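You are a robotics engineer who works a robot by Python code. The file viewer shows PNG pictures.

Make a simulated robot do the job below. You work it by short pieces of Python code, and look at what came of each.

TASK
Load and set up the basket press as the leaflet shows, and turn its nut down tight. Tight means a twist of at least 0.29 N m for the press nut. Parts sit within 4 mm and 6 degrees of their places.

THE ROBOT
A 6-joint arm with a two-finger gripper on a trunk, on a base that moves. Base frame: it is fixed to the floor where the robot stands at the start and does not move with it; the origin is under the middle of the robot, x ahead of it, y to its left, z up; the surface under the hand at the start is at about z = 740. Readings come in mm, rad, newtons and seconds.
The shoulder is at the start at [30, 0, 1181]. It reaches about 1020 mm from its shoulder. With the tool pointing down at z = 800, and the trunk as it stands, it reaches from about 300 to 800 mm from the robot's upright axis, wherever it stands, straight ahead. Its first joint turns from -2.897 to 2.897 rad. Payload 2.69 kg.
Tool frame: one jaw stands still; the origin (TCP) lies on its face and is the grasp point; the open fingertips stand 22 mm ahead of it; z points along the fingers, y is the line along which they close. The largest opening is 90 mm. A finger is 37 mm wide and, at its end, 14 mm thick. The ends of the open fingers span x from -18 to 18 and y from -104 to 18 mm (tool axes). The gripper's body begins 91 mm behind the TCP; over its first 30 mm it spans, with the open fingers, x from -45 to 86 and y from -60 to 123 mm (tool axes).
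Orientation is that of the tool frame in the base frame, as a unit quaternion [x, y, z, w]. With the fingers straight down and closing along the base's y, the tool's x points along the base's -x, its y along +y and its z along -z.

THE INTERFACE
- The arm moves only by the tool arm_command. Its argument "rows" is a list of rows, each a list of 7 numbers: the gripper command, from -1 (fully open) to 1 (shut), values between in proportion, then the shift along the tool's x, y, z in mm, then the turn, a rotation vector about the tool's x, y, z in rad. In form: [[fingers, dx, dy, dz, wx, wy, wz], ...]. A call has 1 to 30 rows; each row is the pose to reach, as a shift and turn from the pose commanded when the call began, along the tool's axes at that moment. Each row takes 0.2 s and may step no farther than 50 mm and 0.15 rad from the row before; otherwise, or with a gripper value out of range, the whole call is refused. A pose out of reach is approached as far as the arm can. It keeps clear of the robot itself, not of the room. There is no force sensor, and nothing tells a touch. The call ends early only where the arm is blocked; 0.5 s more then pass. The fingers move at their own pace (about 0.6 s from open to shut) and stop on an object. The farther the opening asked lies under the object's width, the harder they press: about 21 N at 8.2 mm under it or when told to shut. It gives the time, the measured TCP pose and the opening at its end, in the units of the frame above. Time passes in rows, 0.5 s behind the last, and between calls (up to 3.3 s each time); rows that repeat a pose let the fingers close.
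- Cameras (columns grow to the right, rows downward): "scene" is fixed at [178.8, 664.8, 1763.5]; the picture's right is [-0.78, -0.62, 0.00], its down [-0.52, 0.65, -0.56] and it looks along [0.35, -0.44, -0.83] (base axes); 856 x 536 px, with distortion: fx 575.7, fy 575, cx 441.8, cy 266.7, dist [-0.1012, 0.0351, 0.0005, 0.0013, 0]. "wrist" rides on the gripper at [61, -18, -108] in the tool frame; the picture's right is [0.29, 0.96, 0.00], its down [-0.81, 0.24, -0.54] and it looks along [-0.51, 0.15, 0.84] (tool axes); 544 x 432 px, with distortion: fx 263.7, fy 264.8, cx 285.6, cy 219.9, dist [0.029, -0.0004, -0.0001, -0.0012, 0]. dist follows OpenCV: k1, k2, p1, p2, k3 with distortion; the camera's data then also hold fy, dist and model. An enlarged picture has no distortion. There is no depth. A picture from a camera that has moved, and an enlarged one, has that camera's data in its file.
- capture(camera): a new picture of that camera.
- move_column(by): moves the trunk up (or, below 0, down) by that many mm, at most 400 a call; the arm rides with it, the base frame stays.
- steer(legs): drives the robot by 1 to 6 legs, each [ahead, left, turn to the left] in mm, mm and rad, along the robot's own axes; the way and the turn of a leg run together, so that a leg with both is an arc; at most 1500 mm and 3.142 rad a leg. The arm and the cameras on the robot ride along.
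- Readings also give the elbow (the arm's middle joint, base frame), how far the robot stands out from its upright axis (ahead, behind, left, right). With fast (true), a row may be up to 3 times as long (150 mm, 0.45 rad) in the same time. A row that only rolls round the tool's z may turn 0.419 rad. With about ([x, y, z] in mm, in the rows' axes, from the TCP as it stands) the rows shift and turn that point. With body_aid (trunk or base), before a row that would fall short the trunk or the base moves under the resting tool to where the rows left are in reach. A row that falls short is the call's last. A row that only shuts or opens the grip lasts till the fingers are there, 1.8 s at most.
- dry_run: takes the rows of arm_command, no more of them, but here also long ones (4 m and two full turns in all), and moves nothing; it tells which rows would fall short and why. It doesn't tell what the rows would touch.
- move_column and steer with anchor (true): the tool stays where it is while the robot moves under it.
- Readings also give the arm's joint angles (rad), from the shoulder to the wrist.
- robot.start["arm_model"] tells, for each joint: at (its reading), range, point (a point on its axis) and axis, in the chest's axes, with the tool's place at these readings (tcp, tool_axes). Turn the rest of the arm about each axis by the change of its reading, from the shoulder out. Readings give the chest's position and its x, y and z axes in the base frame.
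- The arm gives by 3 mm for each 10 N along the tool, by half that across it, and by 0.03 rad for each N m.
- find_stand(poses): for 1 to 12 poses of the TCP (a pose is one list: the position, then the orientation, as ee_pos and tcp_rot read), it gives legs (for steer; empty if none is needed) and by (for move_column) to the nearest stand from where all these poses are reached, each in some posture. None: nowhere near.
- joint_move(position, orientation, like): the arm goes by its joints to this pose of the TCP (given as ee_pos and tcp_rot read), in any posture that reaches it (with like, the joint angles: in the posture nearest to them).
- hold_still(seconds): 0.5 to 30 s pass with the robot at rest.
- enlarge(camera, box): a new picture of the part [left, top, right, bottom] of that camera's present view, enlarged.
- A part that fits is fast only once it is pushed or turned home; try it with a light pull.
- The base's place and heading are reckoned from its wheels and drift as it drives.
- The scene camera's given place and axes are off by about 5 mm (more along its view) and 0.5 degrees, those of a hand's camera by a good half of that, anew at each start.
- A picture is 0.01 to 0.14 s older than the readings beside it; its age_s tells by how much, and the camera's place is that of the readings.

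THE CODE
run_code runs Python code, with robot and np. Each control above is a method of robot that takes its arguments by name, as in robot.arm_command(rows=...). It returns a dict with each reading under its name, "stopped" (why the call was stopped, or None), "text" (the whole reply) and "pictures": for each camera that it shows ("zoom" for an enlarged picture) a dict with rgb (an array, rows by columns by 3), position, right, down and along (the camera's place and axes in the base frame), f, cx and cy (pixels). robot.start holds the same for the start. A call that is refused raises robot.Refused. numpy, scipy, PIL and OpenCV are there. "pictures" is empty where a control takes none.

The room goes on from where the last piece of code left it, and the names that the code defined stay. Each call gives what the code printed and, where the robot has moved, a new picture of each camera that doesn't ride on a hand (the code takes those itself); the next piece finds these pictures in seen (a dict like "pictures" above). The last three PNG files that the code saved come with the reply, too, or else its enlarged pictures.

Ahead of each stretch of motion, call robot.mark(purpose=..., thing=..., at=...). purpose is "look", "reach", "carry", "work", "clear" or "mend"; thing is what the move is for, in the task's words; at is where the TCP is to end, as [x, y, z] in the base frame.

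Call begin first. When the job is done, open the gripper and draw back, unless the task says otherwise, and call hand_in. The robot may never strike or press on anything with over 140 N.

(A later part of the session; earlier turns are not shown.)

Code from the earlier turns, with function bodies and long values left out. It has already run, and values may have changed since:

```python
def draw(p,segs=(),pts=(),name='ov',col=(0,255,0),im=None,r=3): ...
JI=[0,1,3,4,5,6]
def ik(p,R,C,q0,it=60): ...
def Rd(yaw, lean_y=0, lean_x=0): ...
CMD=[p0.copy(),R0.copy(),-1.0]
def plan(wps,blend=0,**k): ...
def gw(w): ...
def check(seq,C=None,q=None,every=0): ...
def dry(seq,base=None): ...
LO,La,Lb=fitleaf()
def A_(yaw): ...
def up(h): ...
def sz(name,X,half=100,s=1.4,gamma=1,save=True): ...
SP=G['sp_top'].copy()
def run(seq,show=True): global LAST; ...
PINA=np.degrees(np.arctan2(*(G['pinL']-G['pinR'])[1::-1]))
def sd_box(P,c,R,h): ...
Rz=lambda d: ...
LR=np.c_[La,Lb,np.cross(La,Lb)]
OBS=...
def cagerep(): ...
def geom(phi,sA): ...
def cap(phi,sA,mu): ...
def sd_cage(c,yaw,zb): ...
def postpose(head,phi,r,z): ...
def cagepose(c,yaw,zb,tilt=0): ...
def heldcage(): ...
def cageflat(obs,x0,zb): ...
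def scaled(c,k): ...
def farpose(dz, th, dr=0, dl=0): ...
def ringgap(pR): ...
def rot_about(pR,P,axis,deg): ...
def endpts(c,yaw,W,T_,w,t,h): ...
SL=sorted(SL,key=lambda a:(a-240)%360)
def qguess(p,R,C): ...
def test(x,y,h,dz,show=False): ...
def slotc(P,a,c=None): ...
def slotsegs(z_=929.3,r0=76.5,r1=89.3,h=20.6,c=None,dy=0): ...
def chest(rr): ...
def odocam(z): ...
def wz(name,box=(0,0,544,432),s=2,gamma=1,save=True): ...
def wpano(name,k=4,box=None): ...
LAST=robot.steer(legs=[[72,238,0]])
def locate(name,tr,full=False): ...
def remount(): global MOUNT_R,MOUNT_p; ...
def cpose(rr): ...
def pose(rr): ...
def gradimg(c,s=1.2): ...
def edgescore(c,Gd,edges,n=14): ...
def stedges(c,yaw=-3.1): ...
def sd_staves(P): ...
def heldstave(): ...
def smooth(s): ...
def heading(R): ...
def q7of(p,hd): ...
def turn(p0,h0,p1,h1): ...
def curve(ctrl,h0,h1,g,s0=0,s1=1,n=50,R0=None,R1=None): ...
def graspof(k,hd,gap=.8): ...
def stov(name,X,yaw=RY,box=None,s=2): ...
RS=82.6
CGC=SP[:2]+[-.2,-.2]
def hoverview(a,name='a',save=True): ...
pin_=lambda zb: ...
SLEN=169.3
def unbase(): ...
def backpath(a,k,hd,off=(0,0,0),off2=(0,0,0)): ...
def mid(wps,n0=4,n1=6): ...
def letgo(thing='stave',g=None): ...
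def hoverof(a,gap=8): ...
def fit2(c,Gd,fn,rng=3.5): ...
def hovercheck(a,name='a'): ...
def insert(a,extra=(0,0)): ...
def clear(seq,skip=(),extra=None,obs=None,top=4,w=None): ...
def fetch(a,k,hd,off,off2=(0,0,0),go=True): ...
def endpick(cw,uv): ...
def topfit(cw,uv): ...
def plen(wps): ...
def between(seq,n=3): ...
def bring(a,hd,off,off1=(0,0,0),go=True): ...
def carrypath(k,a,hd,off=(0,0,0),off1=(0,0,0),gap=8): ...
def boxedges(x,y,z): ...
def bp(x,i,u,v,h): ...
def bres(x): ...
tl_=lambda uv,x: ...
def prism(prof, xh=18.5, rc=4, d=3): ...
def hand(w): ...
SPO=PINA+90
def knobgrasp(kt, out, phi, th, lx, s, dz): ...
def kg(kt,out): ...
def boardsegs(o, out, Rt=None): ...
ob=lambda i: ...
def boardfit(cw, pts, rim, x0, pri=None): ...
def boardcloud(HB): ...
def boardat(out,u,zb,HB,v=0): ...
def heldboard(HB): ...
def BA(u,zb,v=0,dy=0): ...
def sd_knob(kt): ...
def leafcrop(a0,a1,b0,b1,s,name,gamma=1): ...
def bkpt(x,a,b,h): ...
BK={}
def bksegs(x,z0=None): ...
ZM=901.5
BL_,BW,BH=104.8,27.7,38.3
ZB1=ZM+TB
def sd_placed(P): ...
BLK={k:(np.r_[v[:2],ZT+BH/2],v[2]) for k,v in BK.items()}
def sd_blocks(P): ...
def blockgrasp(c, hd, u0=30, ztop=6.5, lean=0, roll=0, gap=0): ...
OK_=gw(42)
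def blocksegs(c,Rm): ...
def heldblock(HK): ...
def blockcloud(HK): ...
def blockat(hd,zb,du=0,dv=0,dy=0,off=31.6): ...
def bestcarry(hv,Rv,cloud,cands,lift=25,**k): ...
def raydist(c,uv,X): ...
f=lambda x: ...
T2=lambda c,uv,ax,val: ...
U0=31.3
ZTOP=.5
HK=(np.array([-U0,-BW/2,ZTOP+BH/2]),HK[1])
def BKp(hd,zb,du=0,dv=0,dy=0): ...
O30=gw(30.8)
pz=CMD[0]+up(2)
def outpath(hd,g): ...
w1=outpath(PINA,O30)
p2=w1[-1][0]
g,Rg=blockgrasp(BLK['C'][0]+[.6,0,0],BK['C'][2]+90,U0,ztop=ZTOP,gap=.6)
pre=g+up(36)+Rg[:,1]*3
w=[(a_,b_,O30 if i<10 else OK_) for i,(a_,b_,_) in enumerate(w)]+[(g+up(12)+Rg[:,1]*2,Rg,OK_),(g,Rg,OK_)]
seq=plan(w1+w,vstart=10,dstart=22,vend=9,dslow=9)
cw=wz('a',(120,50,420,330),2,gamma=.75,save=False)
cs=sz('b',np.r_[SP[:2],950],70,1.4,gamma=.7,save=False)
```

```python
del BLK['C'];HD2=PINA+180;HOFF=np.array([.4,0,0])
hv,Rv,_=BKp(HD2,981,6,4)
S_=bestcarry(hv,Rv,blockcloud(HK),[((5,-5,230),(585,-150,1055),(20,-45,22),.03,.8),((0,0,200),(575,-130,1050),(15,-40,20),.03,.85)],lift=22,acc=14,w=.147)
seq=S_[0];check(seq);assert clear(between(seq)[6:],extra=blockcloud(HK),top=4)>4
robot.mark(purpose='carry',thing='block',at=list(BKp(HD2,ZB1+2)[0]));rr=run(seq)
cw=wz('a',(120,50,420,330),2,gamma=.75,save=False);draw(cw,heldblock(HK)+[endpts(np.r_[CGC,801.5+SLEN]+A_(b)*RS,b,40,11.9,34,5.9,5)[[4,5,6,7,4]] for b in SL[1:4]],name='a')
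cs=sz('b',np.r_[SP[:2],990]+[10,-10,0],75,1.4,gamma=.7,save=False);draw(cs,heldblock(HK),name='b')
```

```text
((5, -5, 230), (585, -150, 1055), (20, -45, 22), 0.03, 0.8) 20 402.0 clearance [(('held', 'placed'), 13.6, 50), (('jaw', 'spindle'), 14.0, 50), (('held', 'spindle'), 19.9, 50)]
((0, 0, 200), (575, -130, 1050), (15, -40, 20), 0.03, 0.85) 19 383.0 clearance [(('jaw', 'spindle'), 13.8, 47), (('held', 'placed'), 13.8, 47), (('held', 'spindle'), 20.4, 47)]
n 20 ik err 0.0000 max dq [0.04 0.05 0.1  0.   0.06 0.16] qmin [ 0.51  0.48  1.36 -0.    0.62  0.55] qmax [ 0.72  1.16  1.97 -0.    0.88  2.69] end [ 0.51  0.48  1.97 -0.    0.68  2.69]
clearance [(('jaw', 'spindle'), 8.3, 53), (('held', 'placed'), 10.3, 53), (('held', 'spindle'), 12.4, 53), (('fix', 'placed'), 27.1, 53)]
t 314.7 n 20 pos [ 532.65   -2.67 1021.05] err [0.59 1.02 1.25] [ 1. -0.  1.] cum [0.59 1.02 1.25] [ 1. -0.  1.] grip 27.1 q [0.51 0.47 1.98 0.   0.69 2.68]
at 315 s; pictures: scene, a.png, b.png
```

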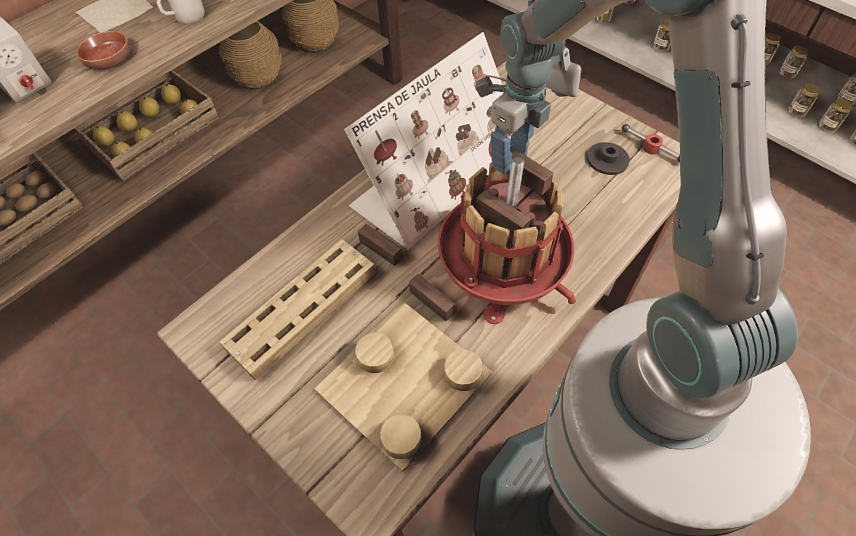

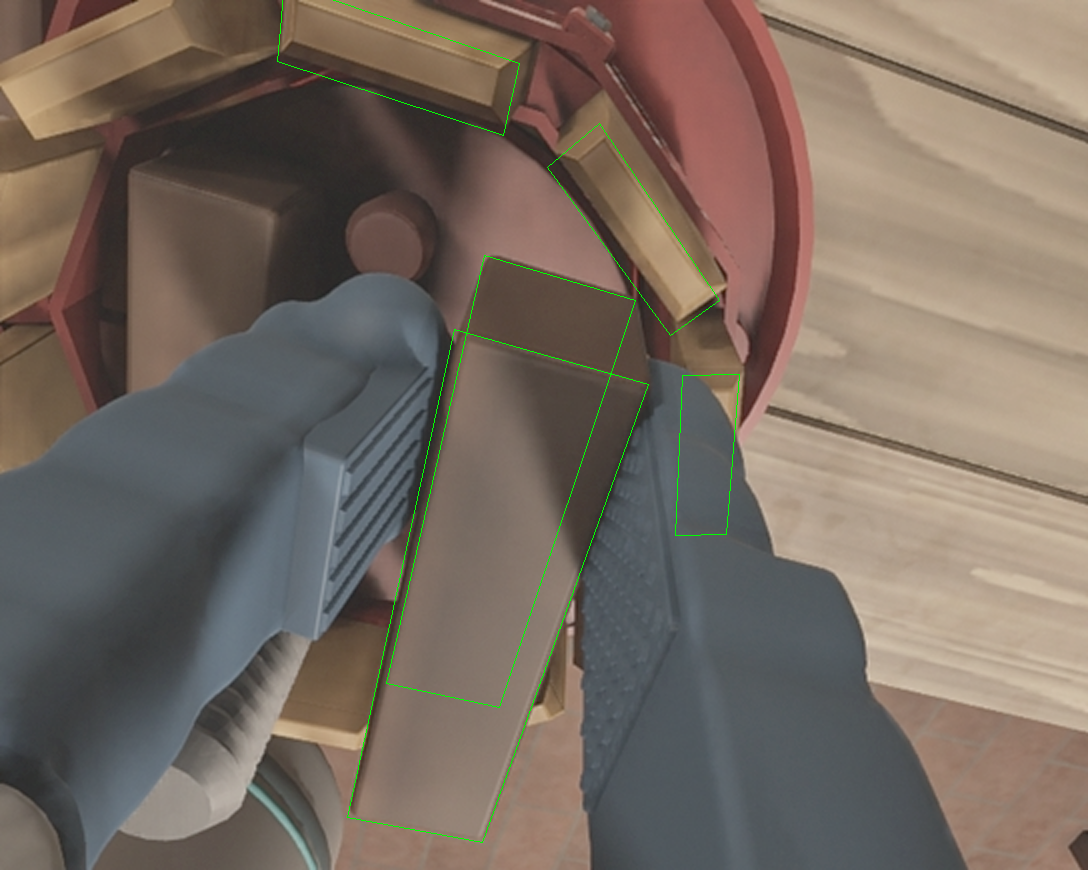

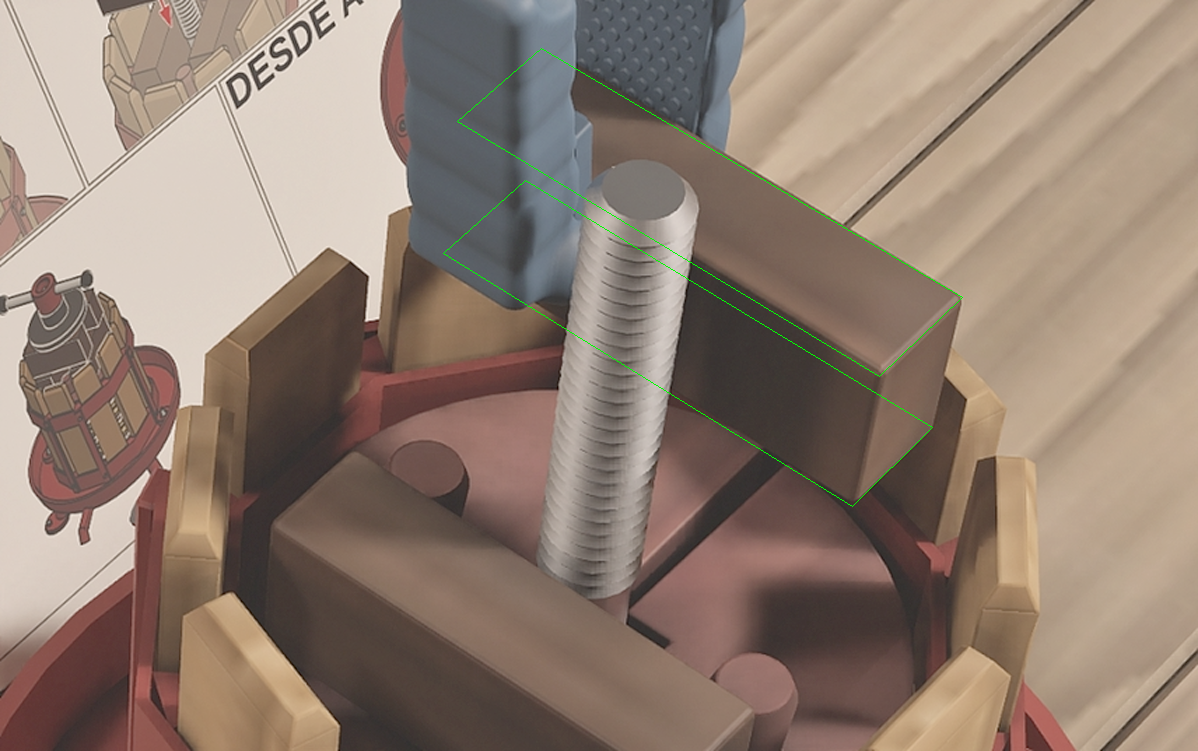

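```python
HOFF=np.array([.6,-.5,0])
seq=[BKp(HD2,976,3,1.8),BKp(HD2,965,1.5,.6),BKp(HD2,954,.6,0),BKp(HD2,944,.4,-.4),BKp(HD2,935,.4,-.7),BKp(HD2,928,.4,-.8),BKp(HD2,925,.4,-.8)]
clear(between(seq),extra=blockcloud(HK),top=6)
rr=run(seq);p,R=pose(LAST);print('block centre v,u',slotc(p+R@HK[0],HD2))
cw=wz('a',(120,50,420,330),2,gamma=.7,save=False);draw(cw,heldblock(HK),name='a')
cs=sz('b',np.r_[SP[:2],965],75,1.4,gamma=.7,save=False);draw(cs,blocksegs(np.r_[SP[:2],ZB1+2.5+BH/2]+A_(HD2)*32,Rz(SPO))[:1],name='b')
```

```text
clearance [(('fix', 'placed'), -0.3, 14), (('palm', 'spindle'), 1.2, 20), (('jaw', 'spindle'), 1.5, 16), (('held', 'mats'), 2.3, 20), (('held', 'cage'), 2.7, 17), (('jaw', 'knobs'), 3.4, 20)]
t 316.6 n 7 pos [528.26   2.32 966.27] err [1.32 1.39 2.47] [ 9.  8. -4.] cum [1.32 1.39 2.47] [ 9.  8. -4.] grip 27.1 q [0.51 0.57 2.   0.01 0.57 2.68]
block centre v,u [ 31.2   2.2 947. ]
at 317 s; pictures: scene, a.png, b.png
```

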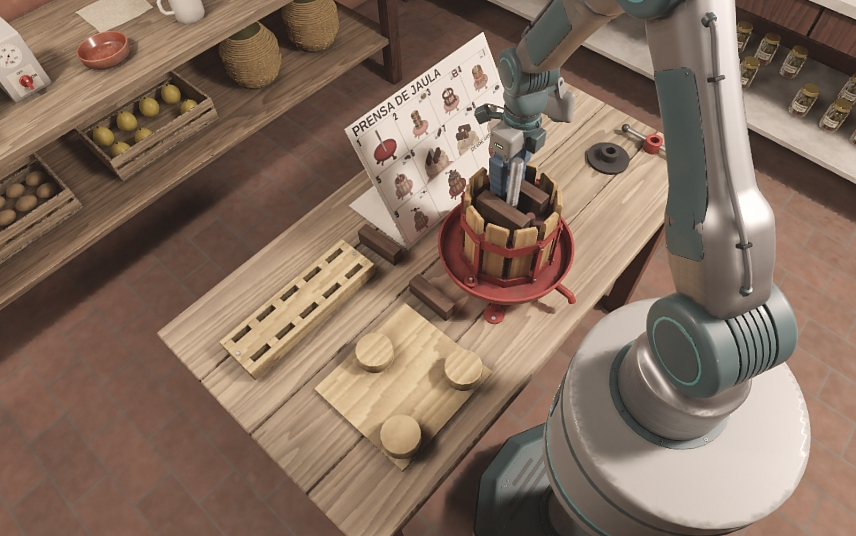

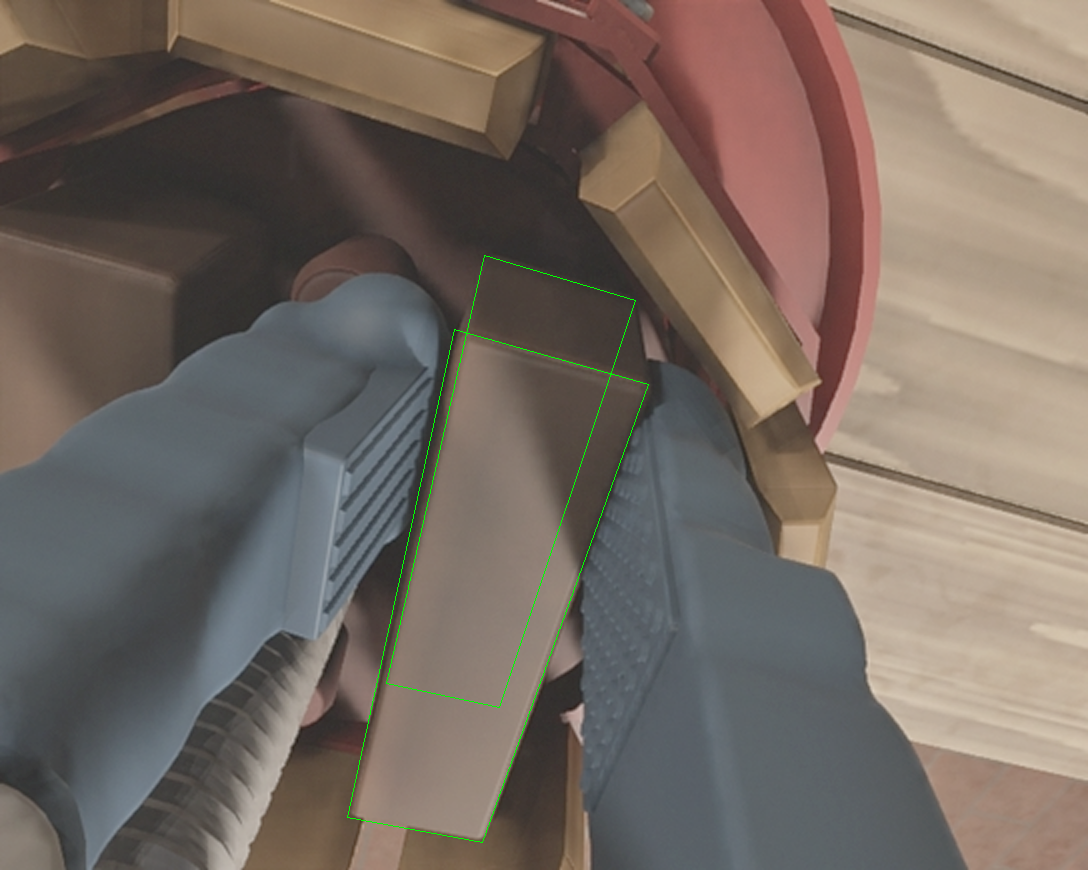

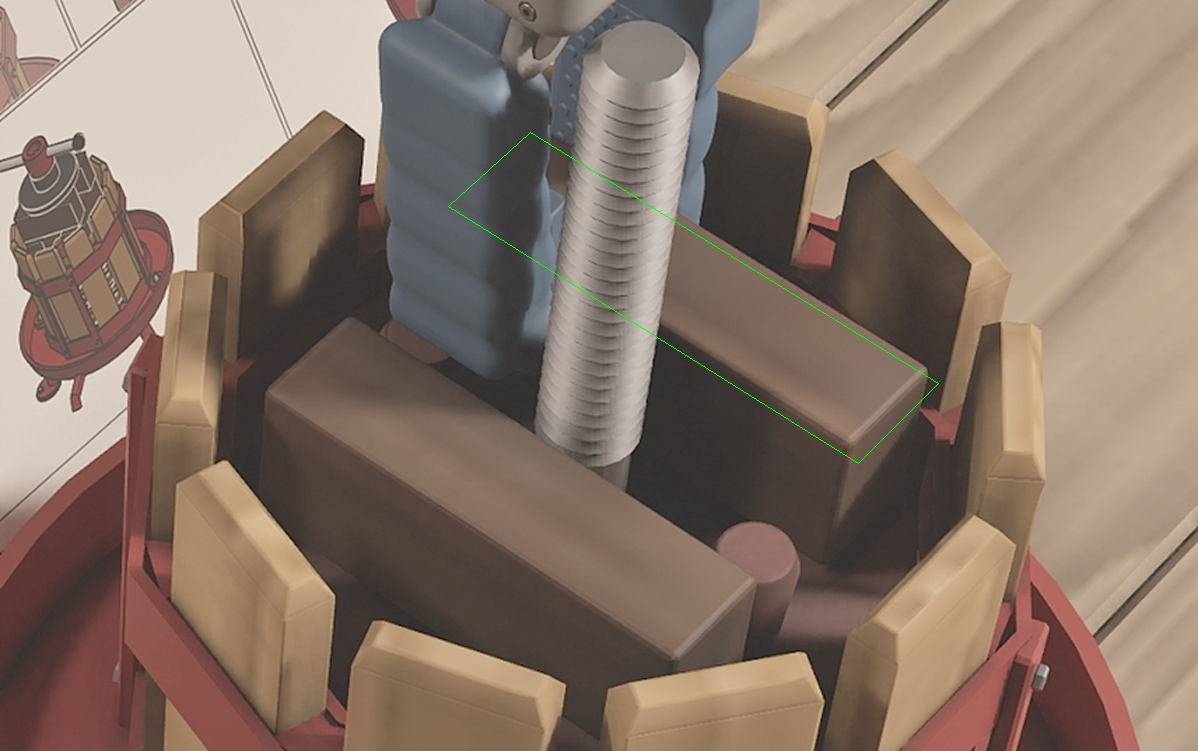

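```python
pz=CMD[0]+up(2)-A_(HD2+90)*.9+A_(HD2)*.3
robot.mark(purpose='clear',thing='block',at=list(pz))
rr=run([(pz,CMD[1],1),(pz,CMD[1],O30)])
cw=wz('a',(120,50,420,330),2,gamma=.7,save=False);draw(cw,blocksegs(np.r_[SP[:2],ZB1+BH/2]+A_(HD2)*32,Rz(SPO)),name='a')
cs=sz('b',np.r_[SP[:2],965],75,1.4,gamma=.7,save=False);draw(cs,blocksegs(np.r_[SP[:2],ZB1+BH/2]+A_(HD2)*32,Rz(SPO))[:1]+blocksegs(BLK['L1'][0],Rz(SPO))[:1],name='b')
```

```text
t 317.5 n 2 pos [527.93   2.31 965.05] err [ 1.9   1.63 -0.75] [ 6. 10. -4.] cum [ 1.9   1.63 -0.75] [ 6. 10. -4.] grip 31.2 q [0.51 0.57 2.   0.   0.57 2.69]
at 318 s; pictures: scene, a.png, b.png
```

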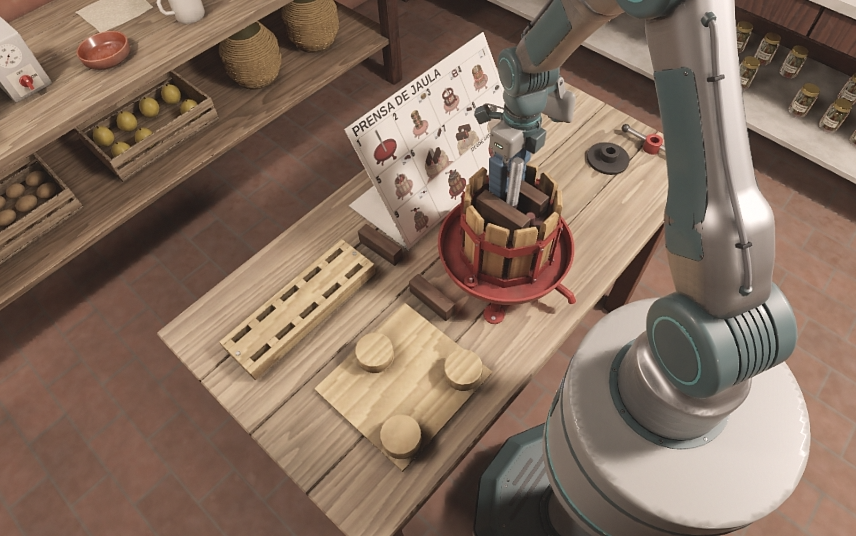

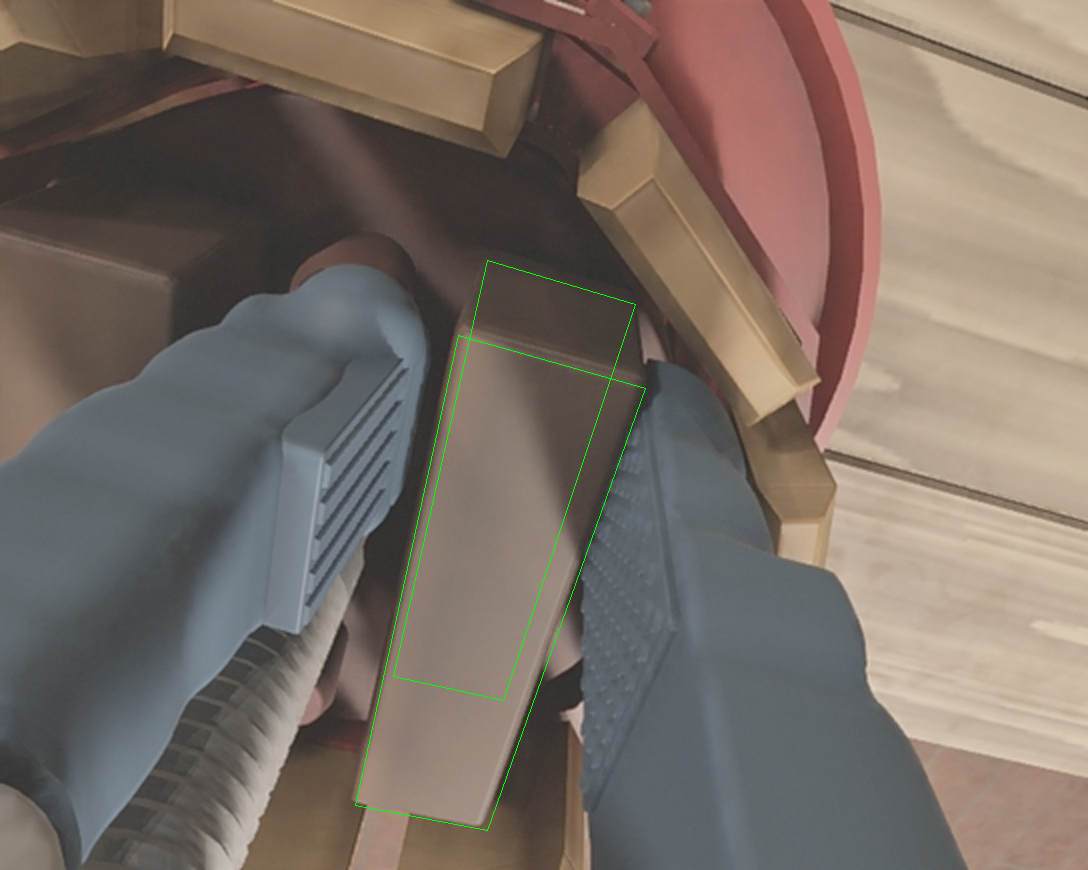

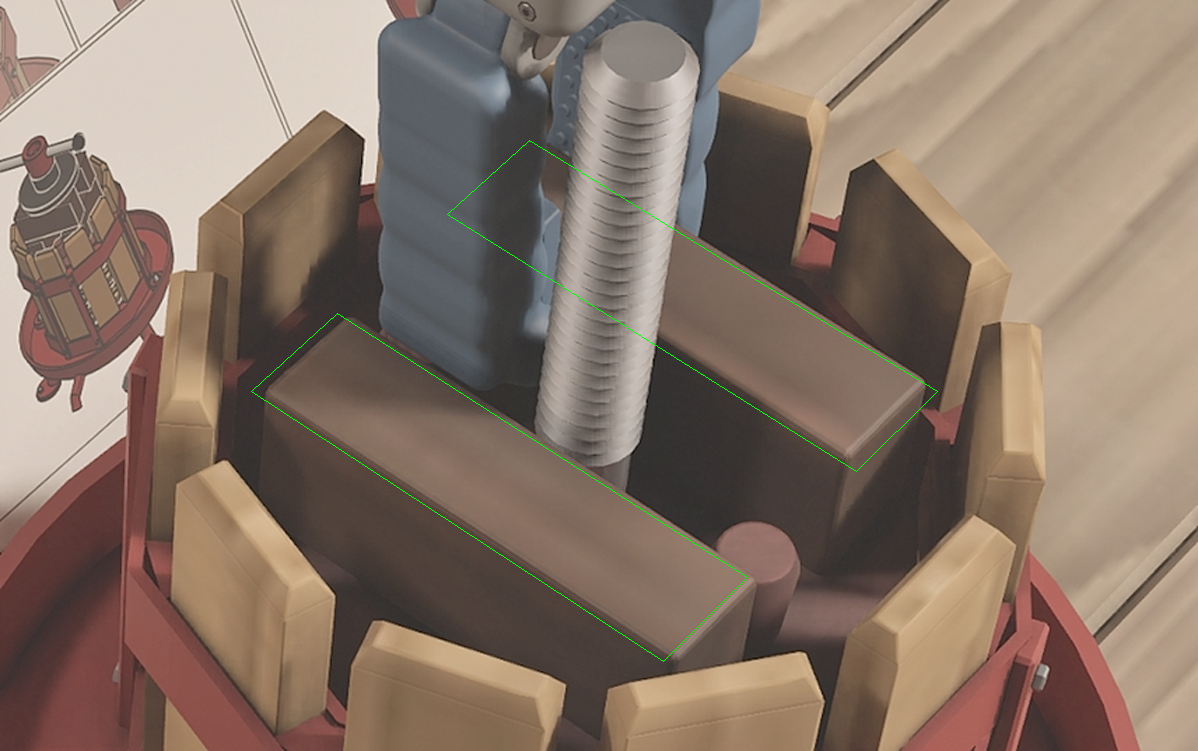

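```python
BLK['L2']=(np.r_[SP[:2],ZB1+BH/2]+A_(HD2)*32+A_(HD2+90)*2,SPO)
def sd_leaf(P):
    q=(P-LO)@LR;return sd_box(q,np.array([211.,149,-1.5*np.sign(LR[0,2]*-1)]),np.eye(3),np.array([210,152,1.5]))
OBS['leaflet']=sd_leaf;print(LR[:,2],sd_leaf(np.array([[700,150,778.],[690,100,790],[710,100,770]])))
def blockgrasp(c,hd,u0=30,dep=7,lean=0,roll=0,gap=0):
    R=Rd(hd,lean,roll);X=np.array(c)+A_(hd+90)*u0+A_(hd)*(BW/2+gap)+up(BH/2-dep)
    return X-R@np.array([0,0,7.5]),R
C_=chest(LAST)
for lean,roll in[(0,0),(6,0),(6,-3),(6,3),(10,-4),(10,4)]:
    g,Rg=blockgrasp(BLK['B'][0],BK['B'][2]+270,-35,8,lean,roll,gap=1.5);q0=qguess(g,Rg,C_);q0[6]=2.95;q,e=ik(g,Rg,C_,q0)
    print('B',lean,roll,Rg[:,2],q[JI],round(e,4),end=' ');clear([(g+up(h),Rg,OK_) for h in(0,15,36)],skip=['blocks','table'],top=3)
for lean in(0,10,15,20):
    g,Rg=blockgrasp(BLK['A'][0],BK['A'][2]+90,-34,10,lean,0,gap=1);q,e=ik(g,Rg,C_,qguess(g,Rg,C_))
    print('A',lean,Rg[:,2],q[JI],end=' ');clear([(g-Rg[:,2]*h,Rg,gw(37)) for h in(0,15,36,60)],skip=['blocks','table'],top=3)
```

```text
[-0.86  0.05  0.5 ] [ 4.69 12.31 11.98]
B 0 0 [ 0.  0. -1.] [ 0.12  1.11  1.53 -0.    0.5   3.  ] 0.0314 clearance [(('fix', 'leaflet'), 2.7, 0), (('jaw', 'rack'), 4.4, 0), (('lamp', 'leaflet'), 6.6, 0)]
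B 6 0 [ 0.1  -0.   -0.99] [0.13 1.08 1.63 0.03 0.33 3.  ] 0.0 clearance [(('fix', 'leaflet'), 2.6, 0), (('jaw', 'rack'), 5.0, 0), (('lamp', 'leaflet'), 17.8, 0)]
B 6 -3 [ 0.1  -0.05 -0.99] [ 0.1   1.08  1.63 -0.14  0.32  3.  ] 0.1777 clearance [(('fix', 'leaflet'), 2.6, 0), (('jaw', 'rack'), 3.8, 0), (('lamp', 'leaflet'), 21.7, 0)]
B 6 3 [ 0.1   0.05 -0.99] [0.15 1.08 1.62 0.19 0.35 2.82] 0.0 clearance [(('fix', 'leaflet'), 2.2, 0), (('jaw', 'rack'), 6.4, 0), (('lamp', 'leaflet'), 13.7, 0)]
B 10 -4 [ 0.17 -0.07 -0.98] [ 0.1   1.06  1.69 -0.27  0.21  3.  ] 0.3132 clearance [(('fix', 'leaflet'), 2.5, 0), (('jaw', 'rack'), 3.5, 0), (('lamp', 'cage'), 24.3, 0)]
B 10 4 [ 0.17  0.07 -0.98] [0.16 1.07 1.68 0.39 0.25 2.62] 0.0 clearance [(('fix', 'leaflet'), 1.9, 0), (('jaw', 'rack'), 7.2, 0), (('cam', 'leaflet'), 12.4, 0)]
A 0 [ 0.  0. -1.] [ 0.02  1.    1.9  -0.01  0.24  0.07] clearance [(('jaw', 'pan'), 0.4, 0), (('palm', 'pan'), 19.0, 0), (('jaw', 'cage'), 40.5, 3)]
A 10 [-0.17  0.02 -0.98] [0.03 1.05 1.76 0.02 0.51 0.05] clearance [(('jaw', 'pan'), 4.2, 0), (('palm', 'pan'), 23.0, 0), (('cam', 'cage'), 44.1, 0)]
A 15 [-0.26  0.02 -0.97] [0.03 1.08 1.68 0.02 0.65 0.04] clearance [(('jaw', 'pan'), 6.0, 0), (('palm', 'pan'), 24.9, 0), (('jaw', 'cage'), 46.6, 0)]
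A 20 [-0.34  0.03 -0.94] [0.03 1.12 1.59 0.03 0.78 0.04] clearance [(('jaw', 'pan'), 6.7, 0), (('palm', 'pan'), 27.0, 0), (('jaw', 'cage'), 48.3, 0)]
at 318 s; pictures: none, as the robot has not moved
```

```python
O37=gw(37)
w1=outpath(HD2,O30);p2=w1[-1][0]
gB,RgB=blockgrasp(BLK['B'][0]+[.8,0,0],BK['B'][2]+270,-35,8,6,1.7,gap=.8);pre=gB-RgB[:,2]*38+RgB[:,1]*.7
w=curve([p2,p2+[70,10,35],[660,190,1040],pre-RgB[:,2]*130,pre],heading(CMD[1]),heading(RgB),O37,.15,.9,R1=RgB)
w=[(a_,b_,O30 if i<8 else O37) for i,(a_,b_,_) in enumerate(w)]
seq=plan(w1+w,vstart=10,dstart=22);check(seq);m=clear(between(seq)[12:],top=6);print(np.array([s[0] for s in seq]).round());print(dry(seq))
```

```text
n 14 ik err 0.0000 max dq [0.08 0.09 0.07 0.02 0.08 0.07] qmin [ 0.14  0.5   1.67 -0.    0.37  2.69] qmax [0.51 1.   2.01 0.11 0.75 2.96] end [0.14 1.   1.67 0.11 0.37 2.9 ]
clearance [(('fix', 'leaflet'), 7.0, 29), (('fix', 'blocks'), 13.8, 29), (('cam', 'leaflet'), 18.6, 29), (('jaw', 'spindle'), 20.9, 0), (('jaw', 'blocks'), 23.8, 29), (('fix', 'placed'), 25.5, 0)]
[[ 527.   -0.  974.]
 [ 527.   -0.  983.]
 [ 527.   -1.  994.]
 [ 539.   -3. 1015.]
 [ 571.   18. 1026.]
 [ 598.   51. 1028.]
 [ 622.   87. 1022.]
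 [ 643.  120. 1004.]
 [ 660.  146.  974.]
 [ 672.  159.  935.]
 [ 681.  164.  893.]
 [ 687.  164.  853.]
 [ 690.  165.  826.]
 [ 691.  165.  815.]]
every row is in reach
at 318 s; pictures: scene
```

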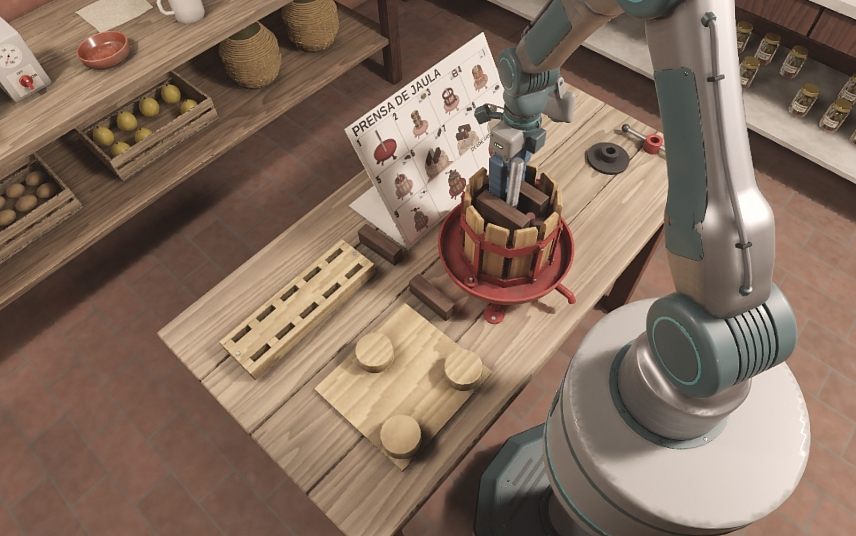

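```python
robot.mark(purpose='reach',thing='block',at=list(gB));rr=run(seq)
cw=wz('a',(140,0,440,280),2,gamma=.7,save=False);draw(cw,blocksegs(BLK['B'][0]+[.8,0,0],Rz(BLK['B'][1]))+[np.array([LO+La*1.2,LO+La*1.2+Lb*200])],name='a')
cs=sz('b',(700,160,790),55,1.4,gamma=.7)
```

```text
t 320.8 n 14 pos [690.24 165.79 814.88] err [-0.63  0.97 -0.12] [-3.  1. -0.] cum [-0.63  0.97 -0.12] [-3.  1. -0.] grip 37.1 q [0.14 0.99 1.68 0.12 0.37 2.9 ]
at 321 s; pictures: scene, a.png, b.png
```

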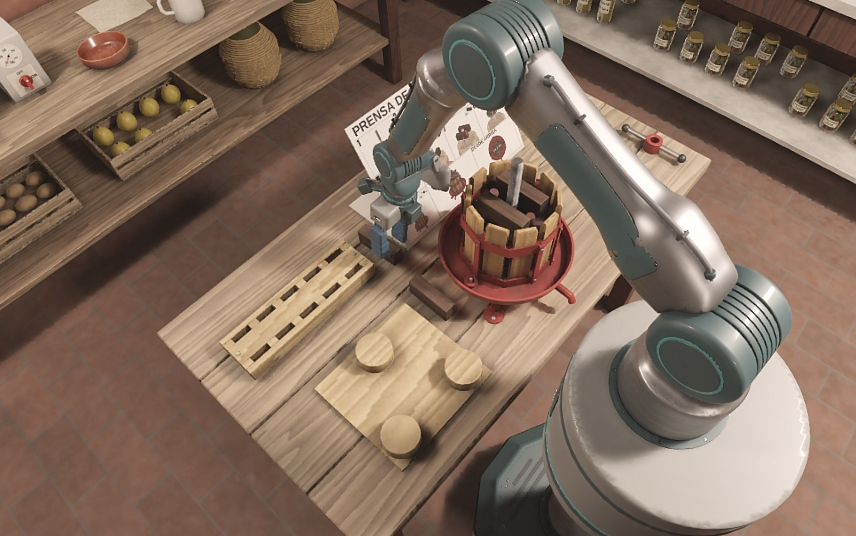

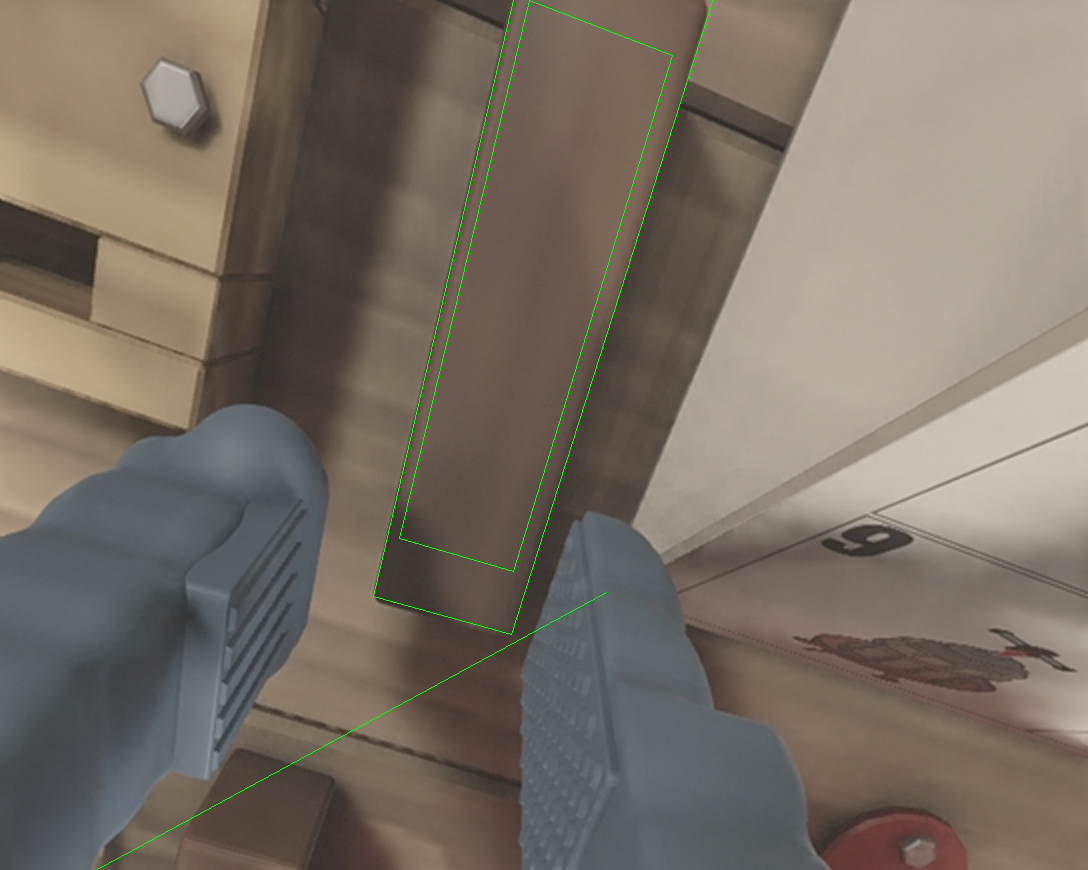

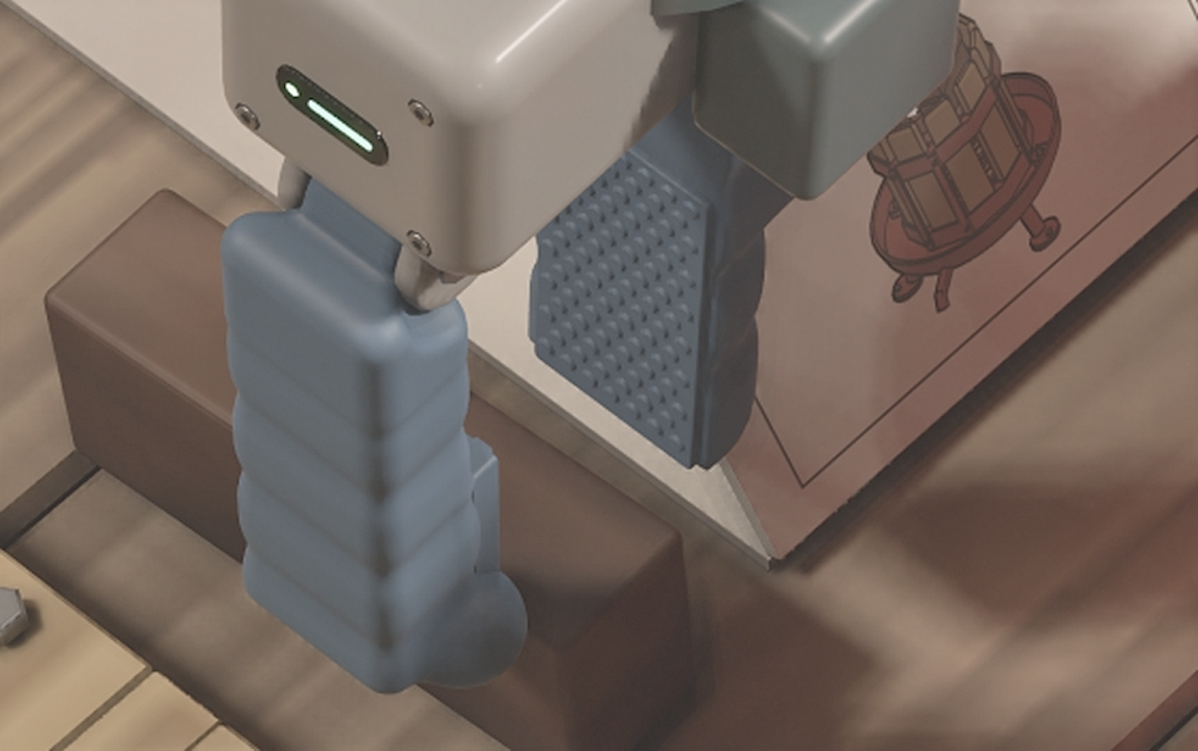

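```python
cor=np.array([.3,-.9,0]);g2=gB+cor
seq=plan([(g2-RgB[:,2]*14+RgB[:,1]*.7,RgB,O37),(g2,RgB,O37)],vend=10,dslow=20)+[(g2,RgB,1)]
rr=run(seq)
def nominalHK(u0,dep,lean):
    p_,R_=blockgrasp(np.zeros(3),90,u0,dep,lean,0);return R_.T@(-p_),R_.T@Rz(180)
HK=nominalHK(-35,8,6)
cw=wz('a',(140,0,440,280),2,gamma=.7,save=False);draw(cw,heldblock(HK),name='a')
```

```text
t 323.0 n 5 pos [695.42 166.49 776.2 ] err [ 0.26  0.78 -1.05] [-3.  2.  2.] cum [ 0.26  0.78 -1.05] [-3.  2.  2.] grip 26.8 q [0.14 1.08 1.62 0.13 0.34 2.89]
at 323 s; pictures: scene, a.png
```

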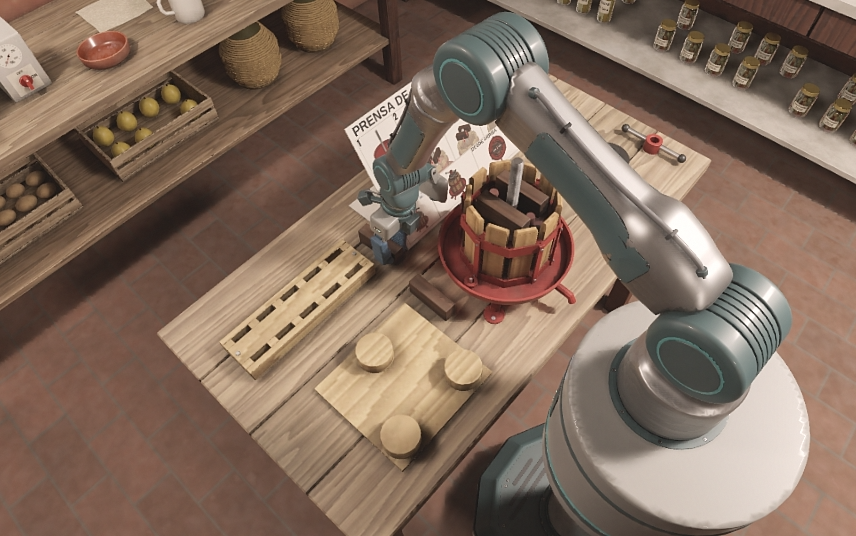

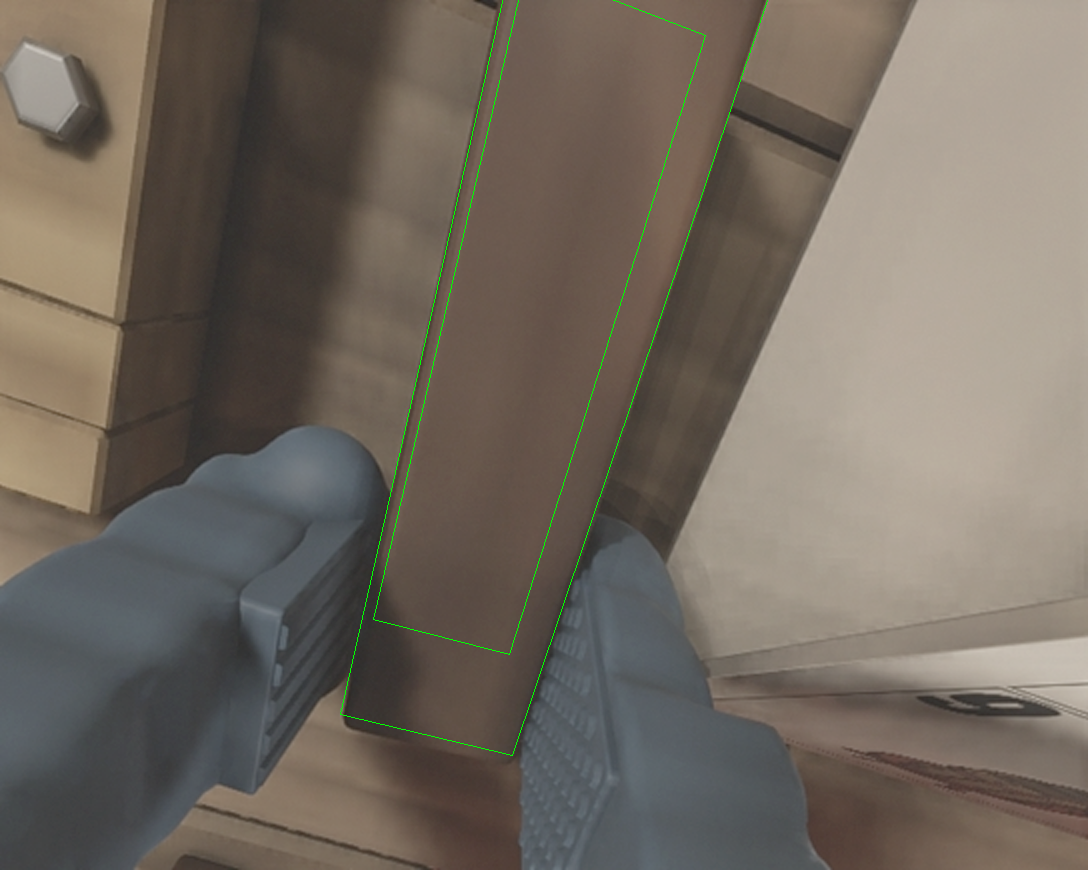

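```python
r=robot.capture(camera='scene')
from PIL import Image
Image.fromarray(r['pictures']['scene']['rgb']).resize((1712,1072),Image.LANCZOS).save('scene_now.png')
leafcrop(0,425,0,180,4,'leaf_all',1)
```

```text
at 323 s; pictures: scene_now.png, leaf_all.png
```

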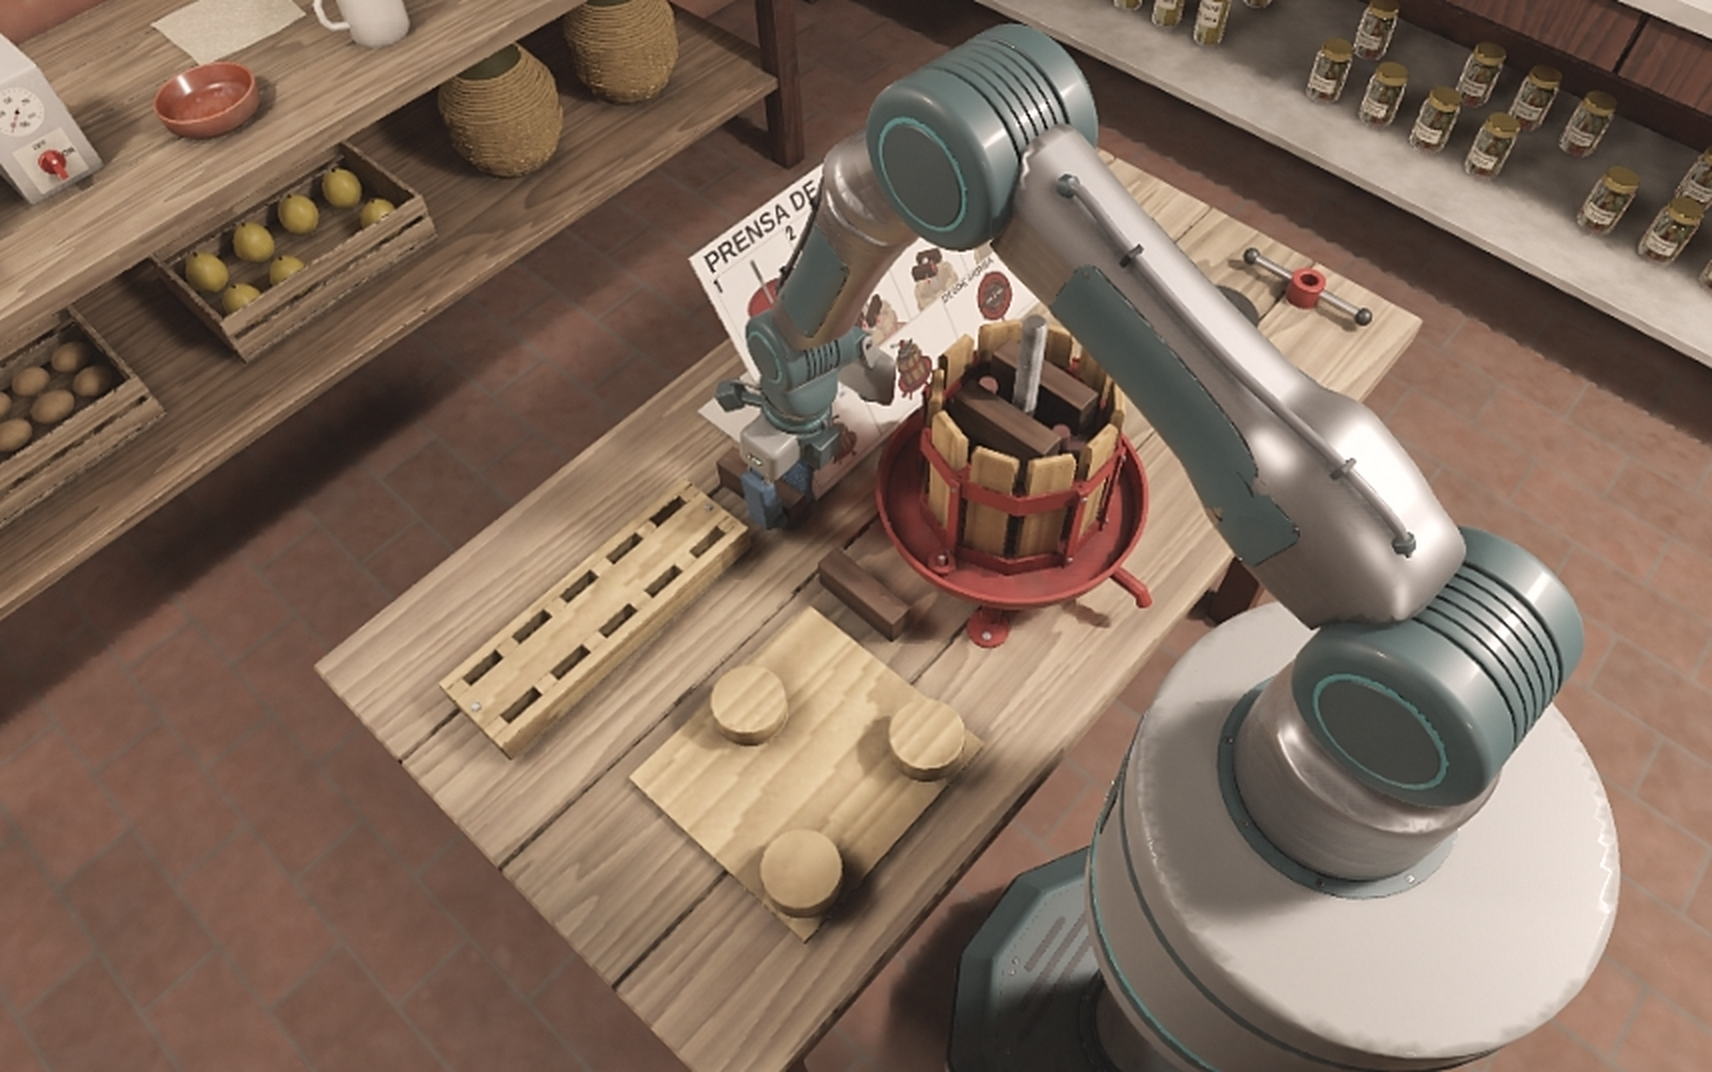

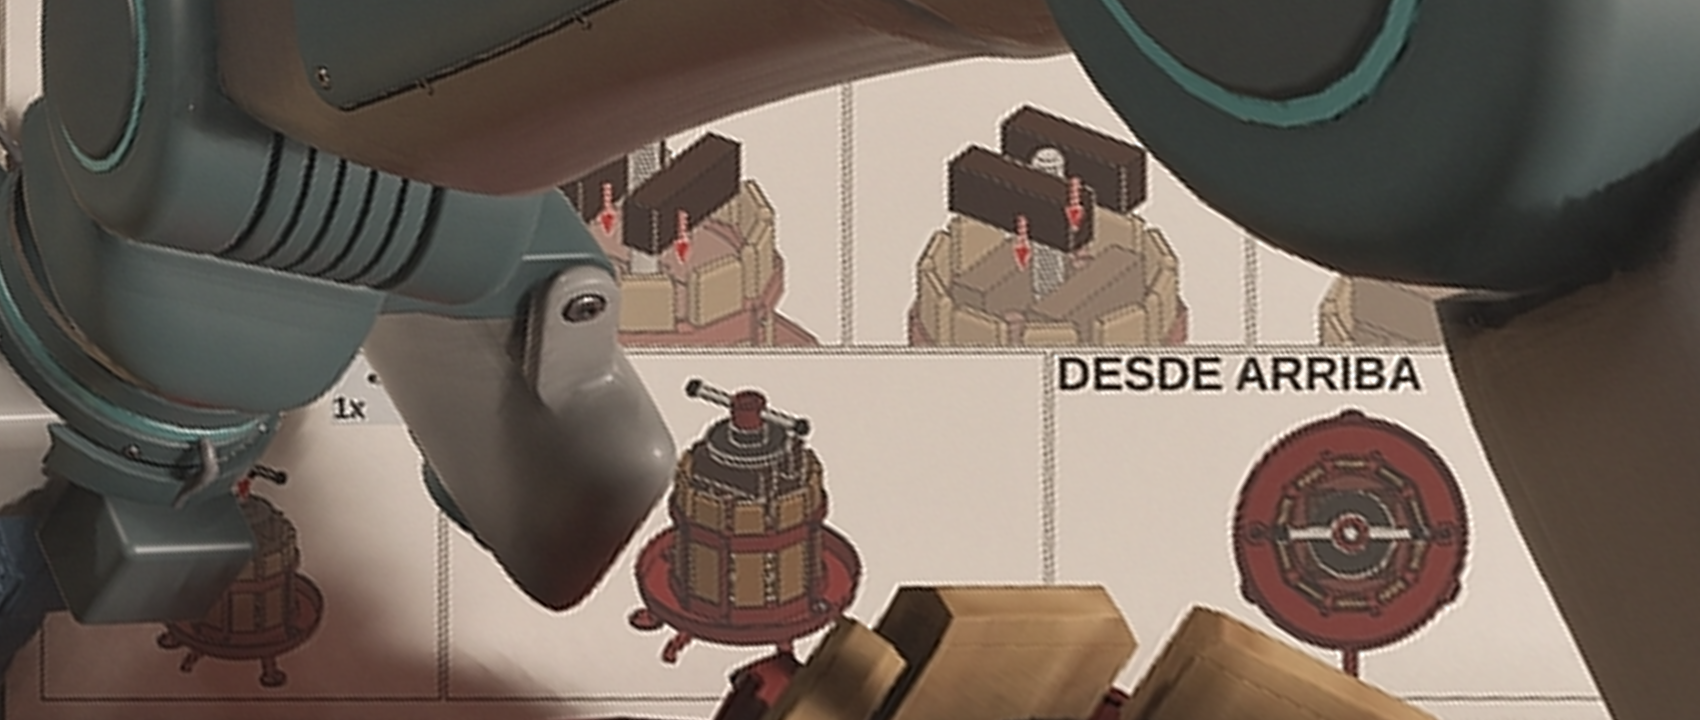

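```python
del BLK['B']
HOFF=np.zeros(3)
HK=(HK[0]+np.array([-1.,0,0]),HK[1])
HDU=SPO+180
pB,RB,_=blockat(HDU,961,off=32)
print(pB,RB,heading(RB))
cloud=blockcloud(HK)
print(clear([(pB+up(2),RB,1)],extra=cloud,top=8))
p0,R0=CMD[0].copy(),CMD[1].copy()
lift=[(p0-R0[:,2]*d,R0,1) for d in (3,8,15,25,40,60)]
clear(lift,extra=cloud,top=8)
for l in lift: clear([l],extra=cloud,top=4)
```

```text
[541.13  12.16 998.86] [[ 0.06  1.    0.01]
 [ 0.99 -0.06  0.1 ]
 [ 0.1   0.   -0.99]] -3.2664821544115528
clearance [(('held', 'blocks'), 2.0, 0), (('jaw', 'spindle'), 2.7, 0), (('held', 'spindle'), 7.3, 0), (('held', 'placed'), 8.4, 0), (('fix', 'placed'), 9.8, 0), (('fix', 'blocks'), 16.5, 0), (('held', 'knobs'), 18.1, 0), (('palm', 'spindle'), 20.6, 0)]
1.999999999999865
clearance [(('held', 'table'), 1.3, 0), (('fix', 'leaflet'), 2.3, 0), (('fix', 'table'), 15.3, 0), (('lamp', 'leaflet'), 16.3, 0), (('cam', 'leaflet'), 16.3, 2), (('jaw', 'rack'), 18.6, 0), (('held', 'leaflet'), 20.3, 5), (('jaw', 'table'), 22.6, 0)]
clearance [(('held', 'table'), 1.3, 0), (('fix', 'leaflet'), 2.3, 0), (('fix', 'table'), 15.3, 0), (('lamp', 'leaflet'), 16.3, 0)]
clearance [(('fix', 'leaflet'), 2.3, 0), (('held', 'table'), 6.3, 0), (('cam', 'leaflet'), 16.3, 0), (('lamp', 'leaflet'), 19.2, 0)]
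clearance [(('fix', 'leaflet'), 2.3, 0), (('held', 'table'), 13.2, 0), (('cam', 'leaflet'), 16.3, 0), (('held', 'leaflet'), 20.3, 0)]
clearance [(('fix', 'leaflet'), 2.4, 0), (('cam', 'leaflet'), 16.3, 0), (('held', 'leaflet'), 20.3, 0), (('held', 'table'), 23.2, 0)]
clearance [(('fix', 'leaflet'), 7.5, 0), (('cam', 'leaflet'), 18.8, 0), (('held', 'leaflet'), 20.3, 0), (('lamp', 'cage'), 37.3, 0)]
clearance [(('fix', 'leaflet'), 16.1, 0), (('held', 'leaflet'), 20.3, 0), (('cam', 'leaflet'), 26.7, 0), (('lamp', 'cage'), 37.4, 0)]
at 323 s; pictures: none, as the robot has not moved
```

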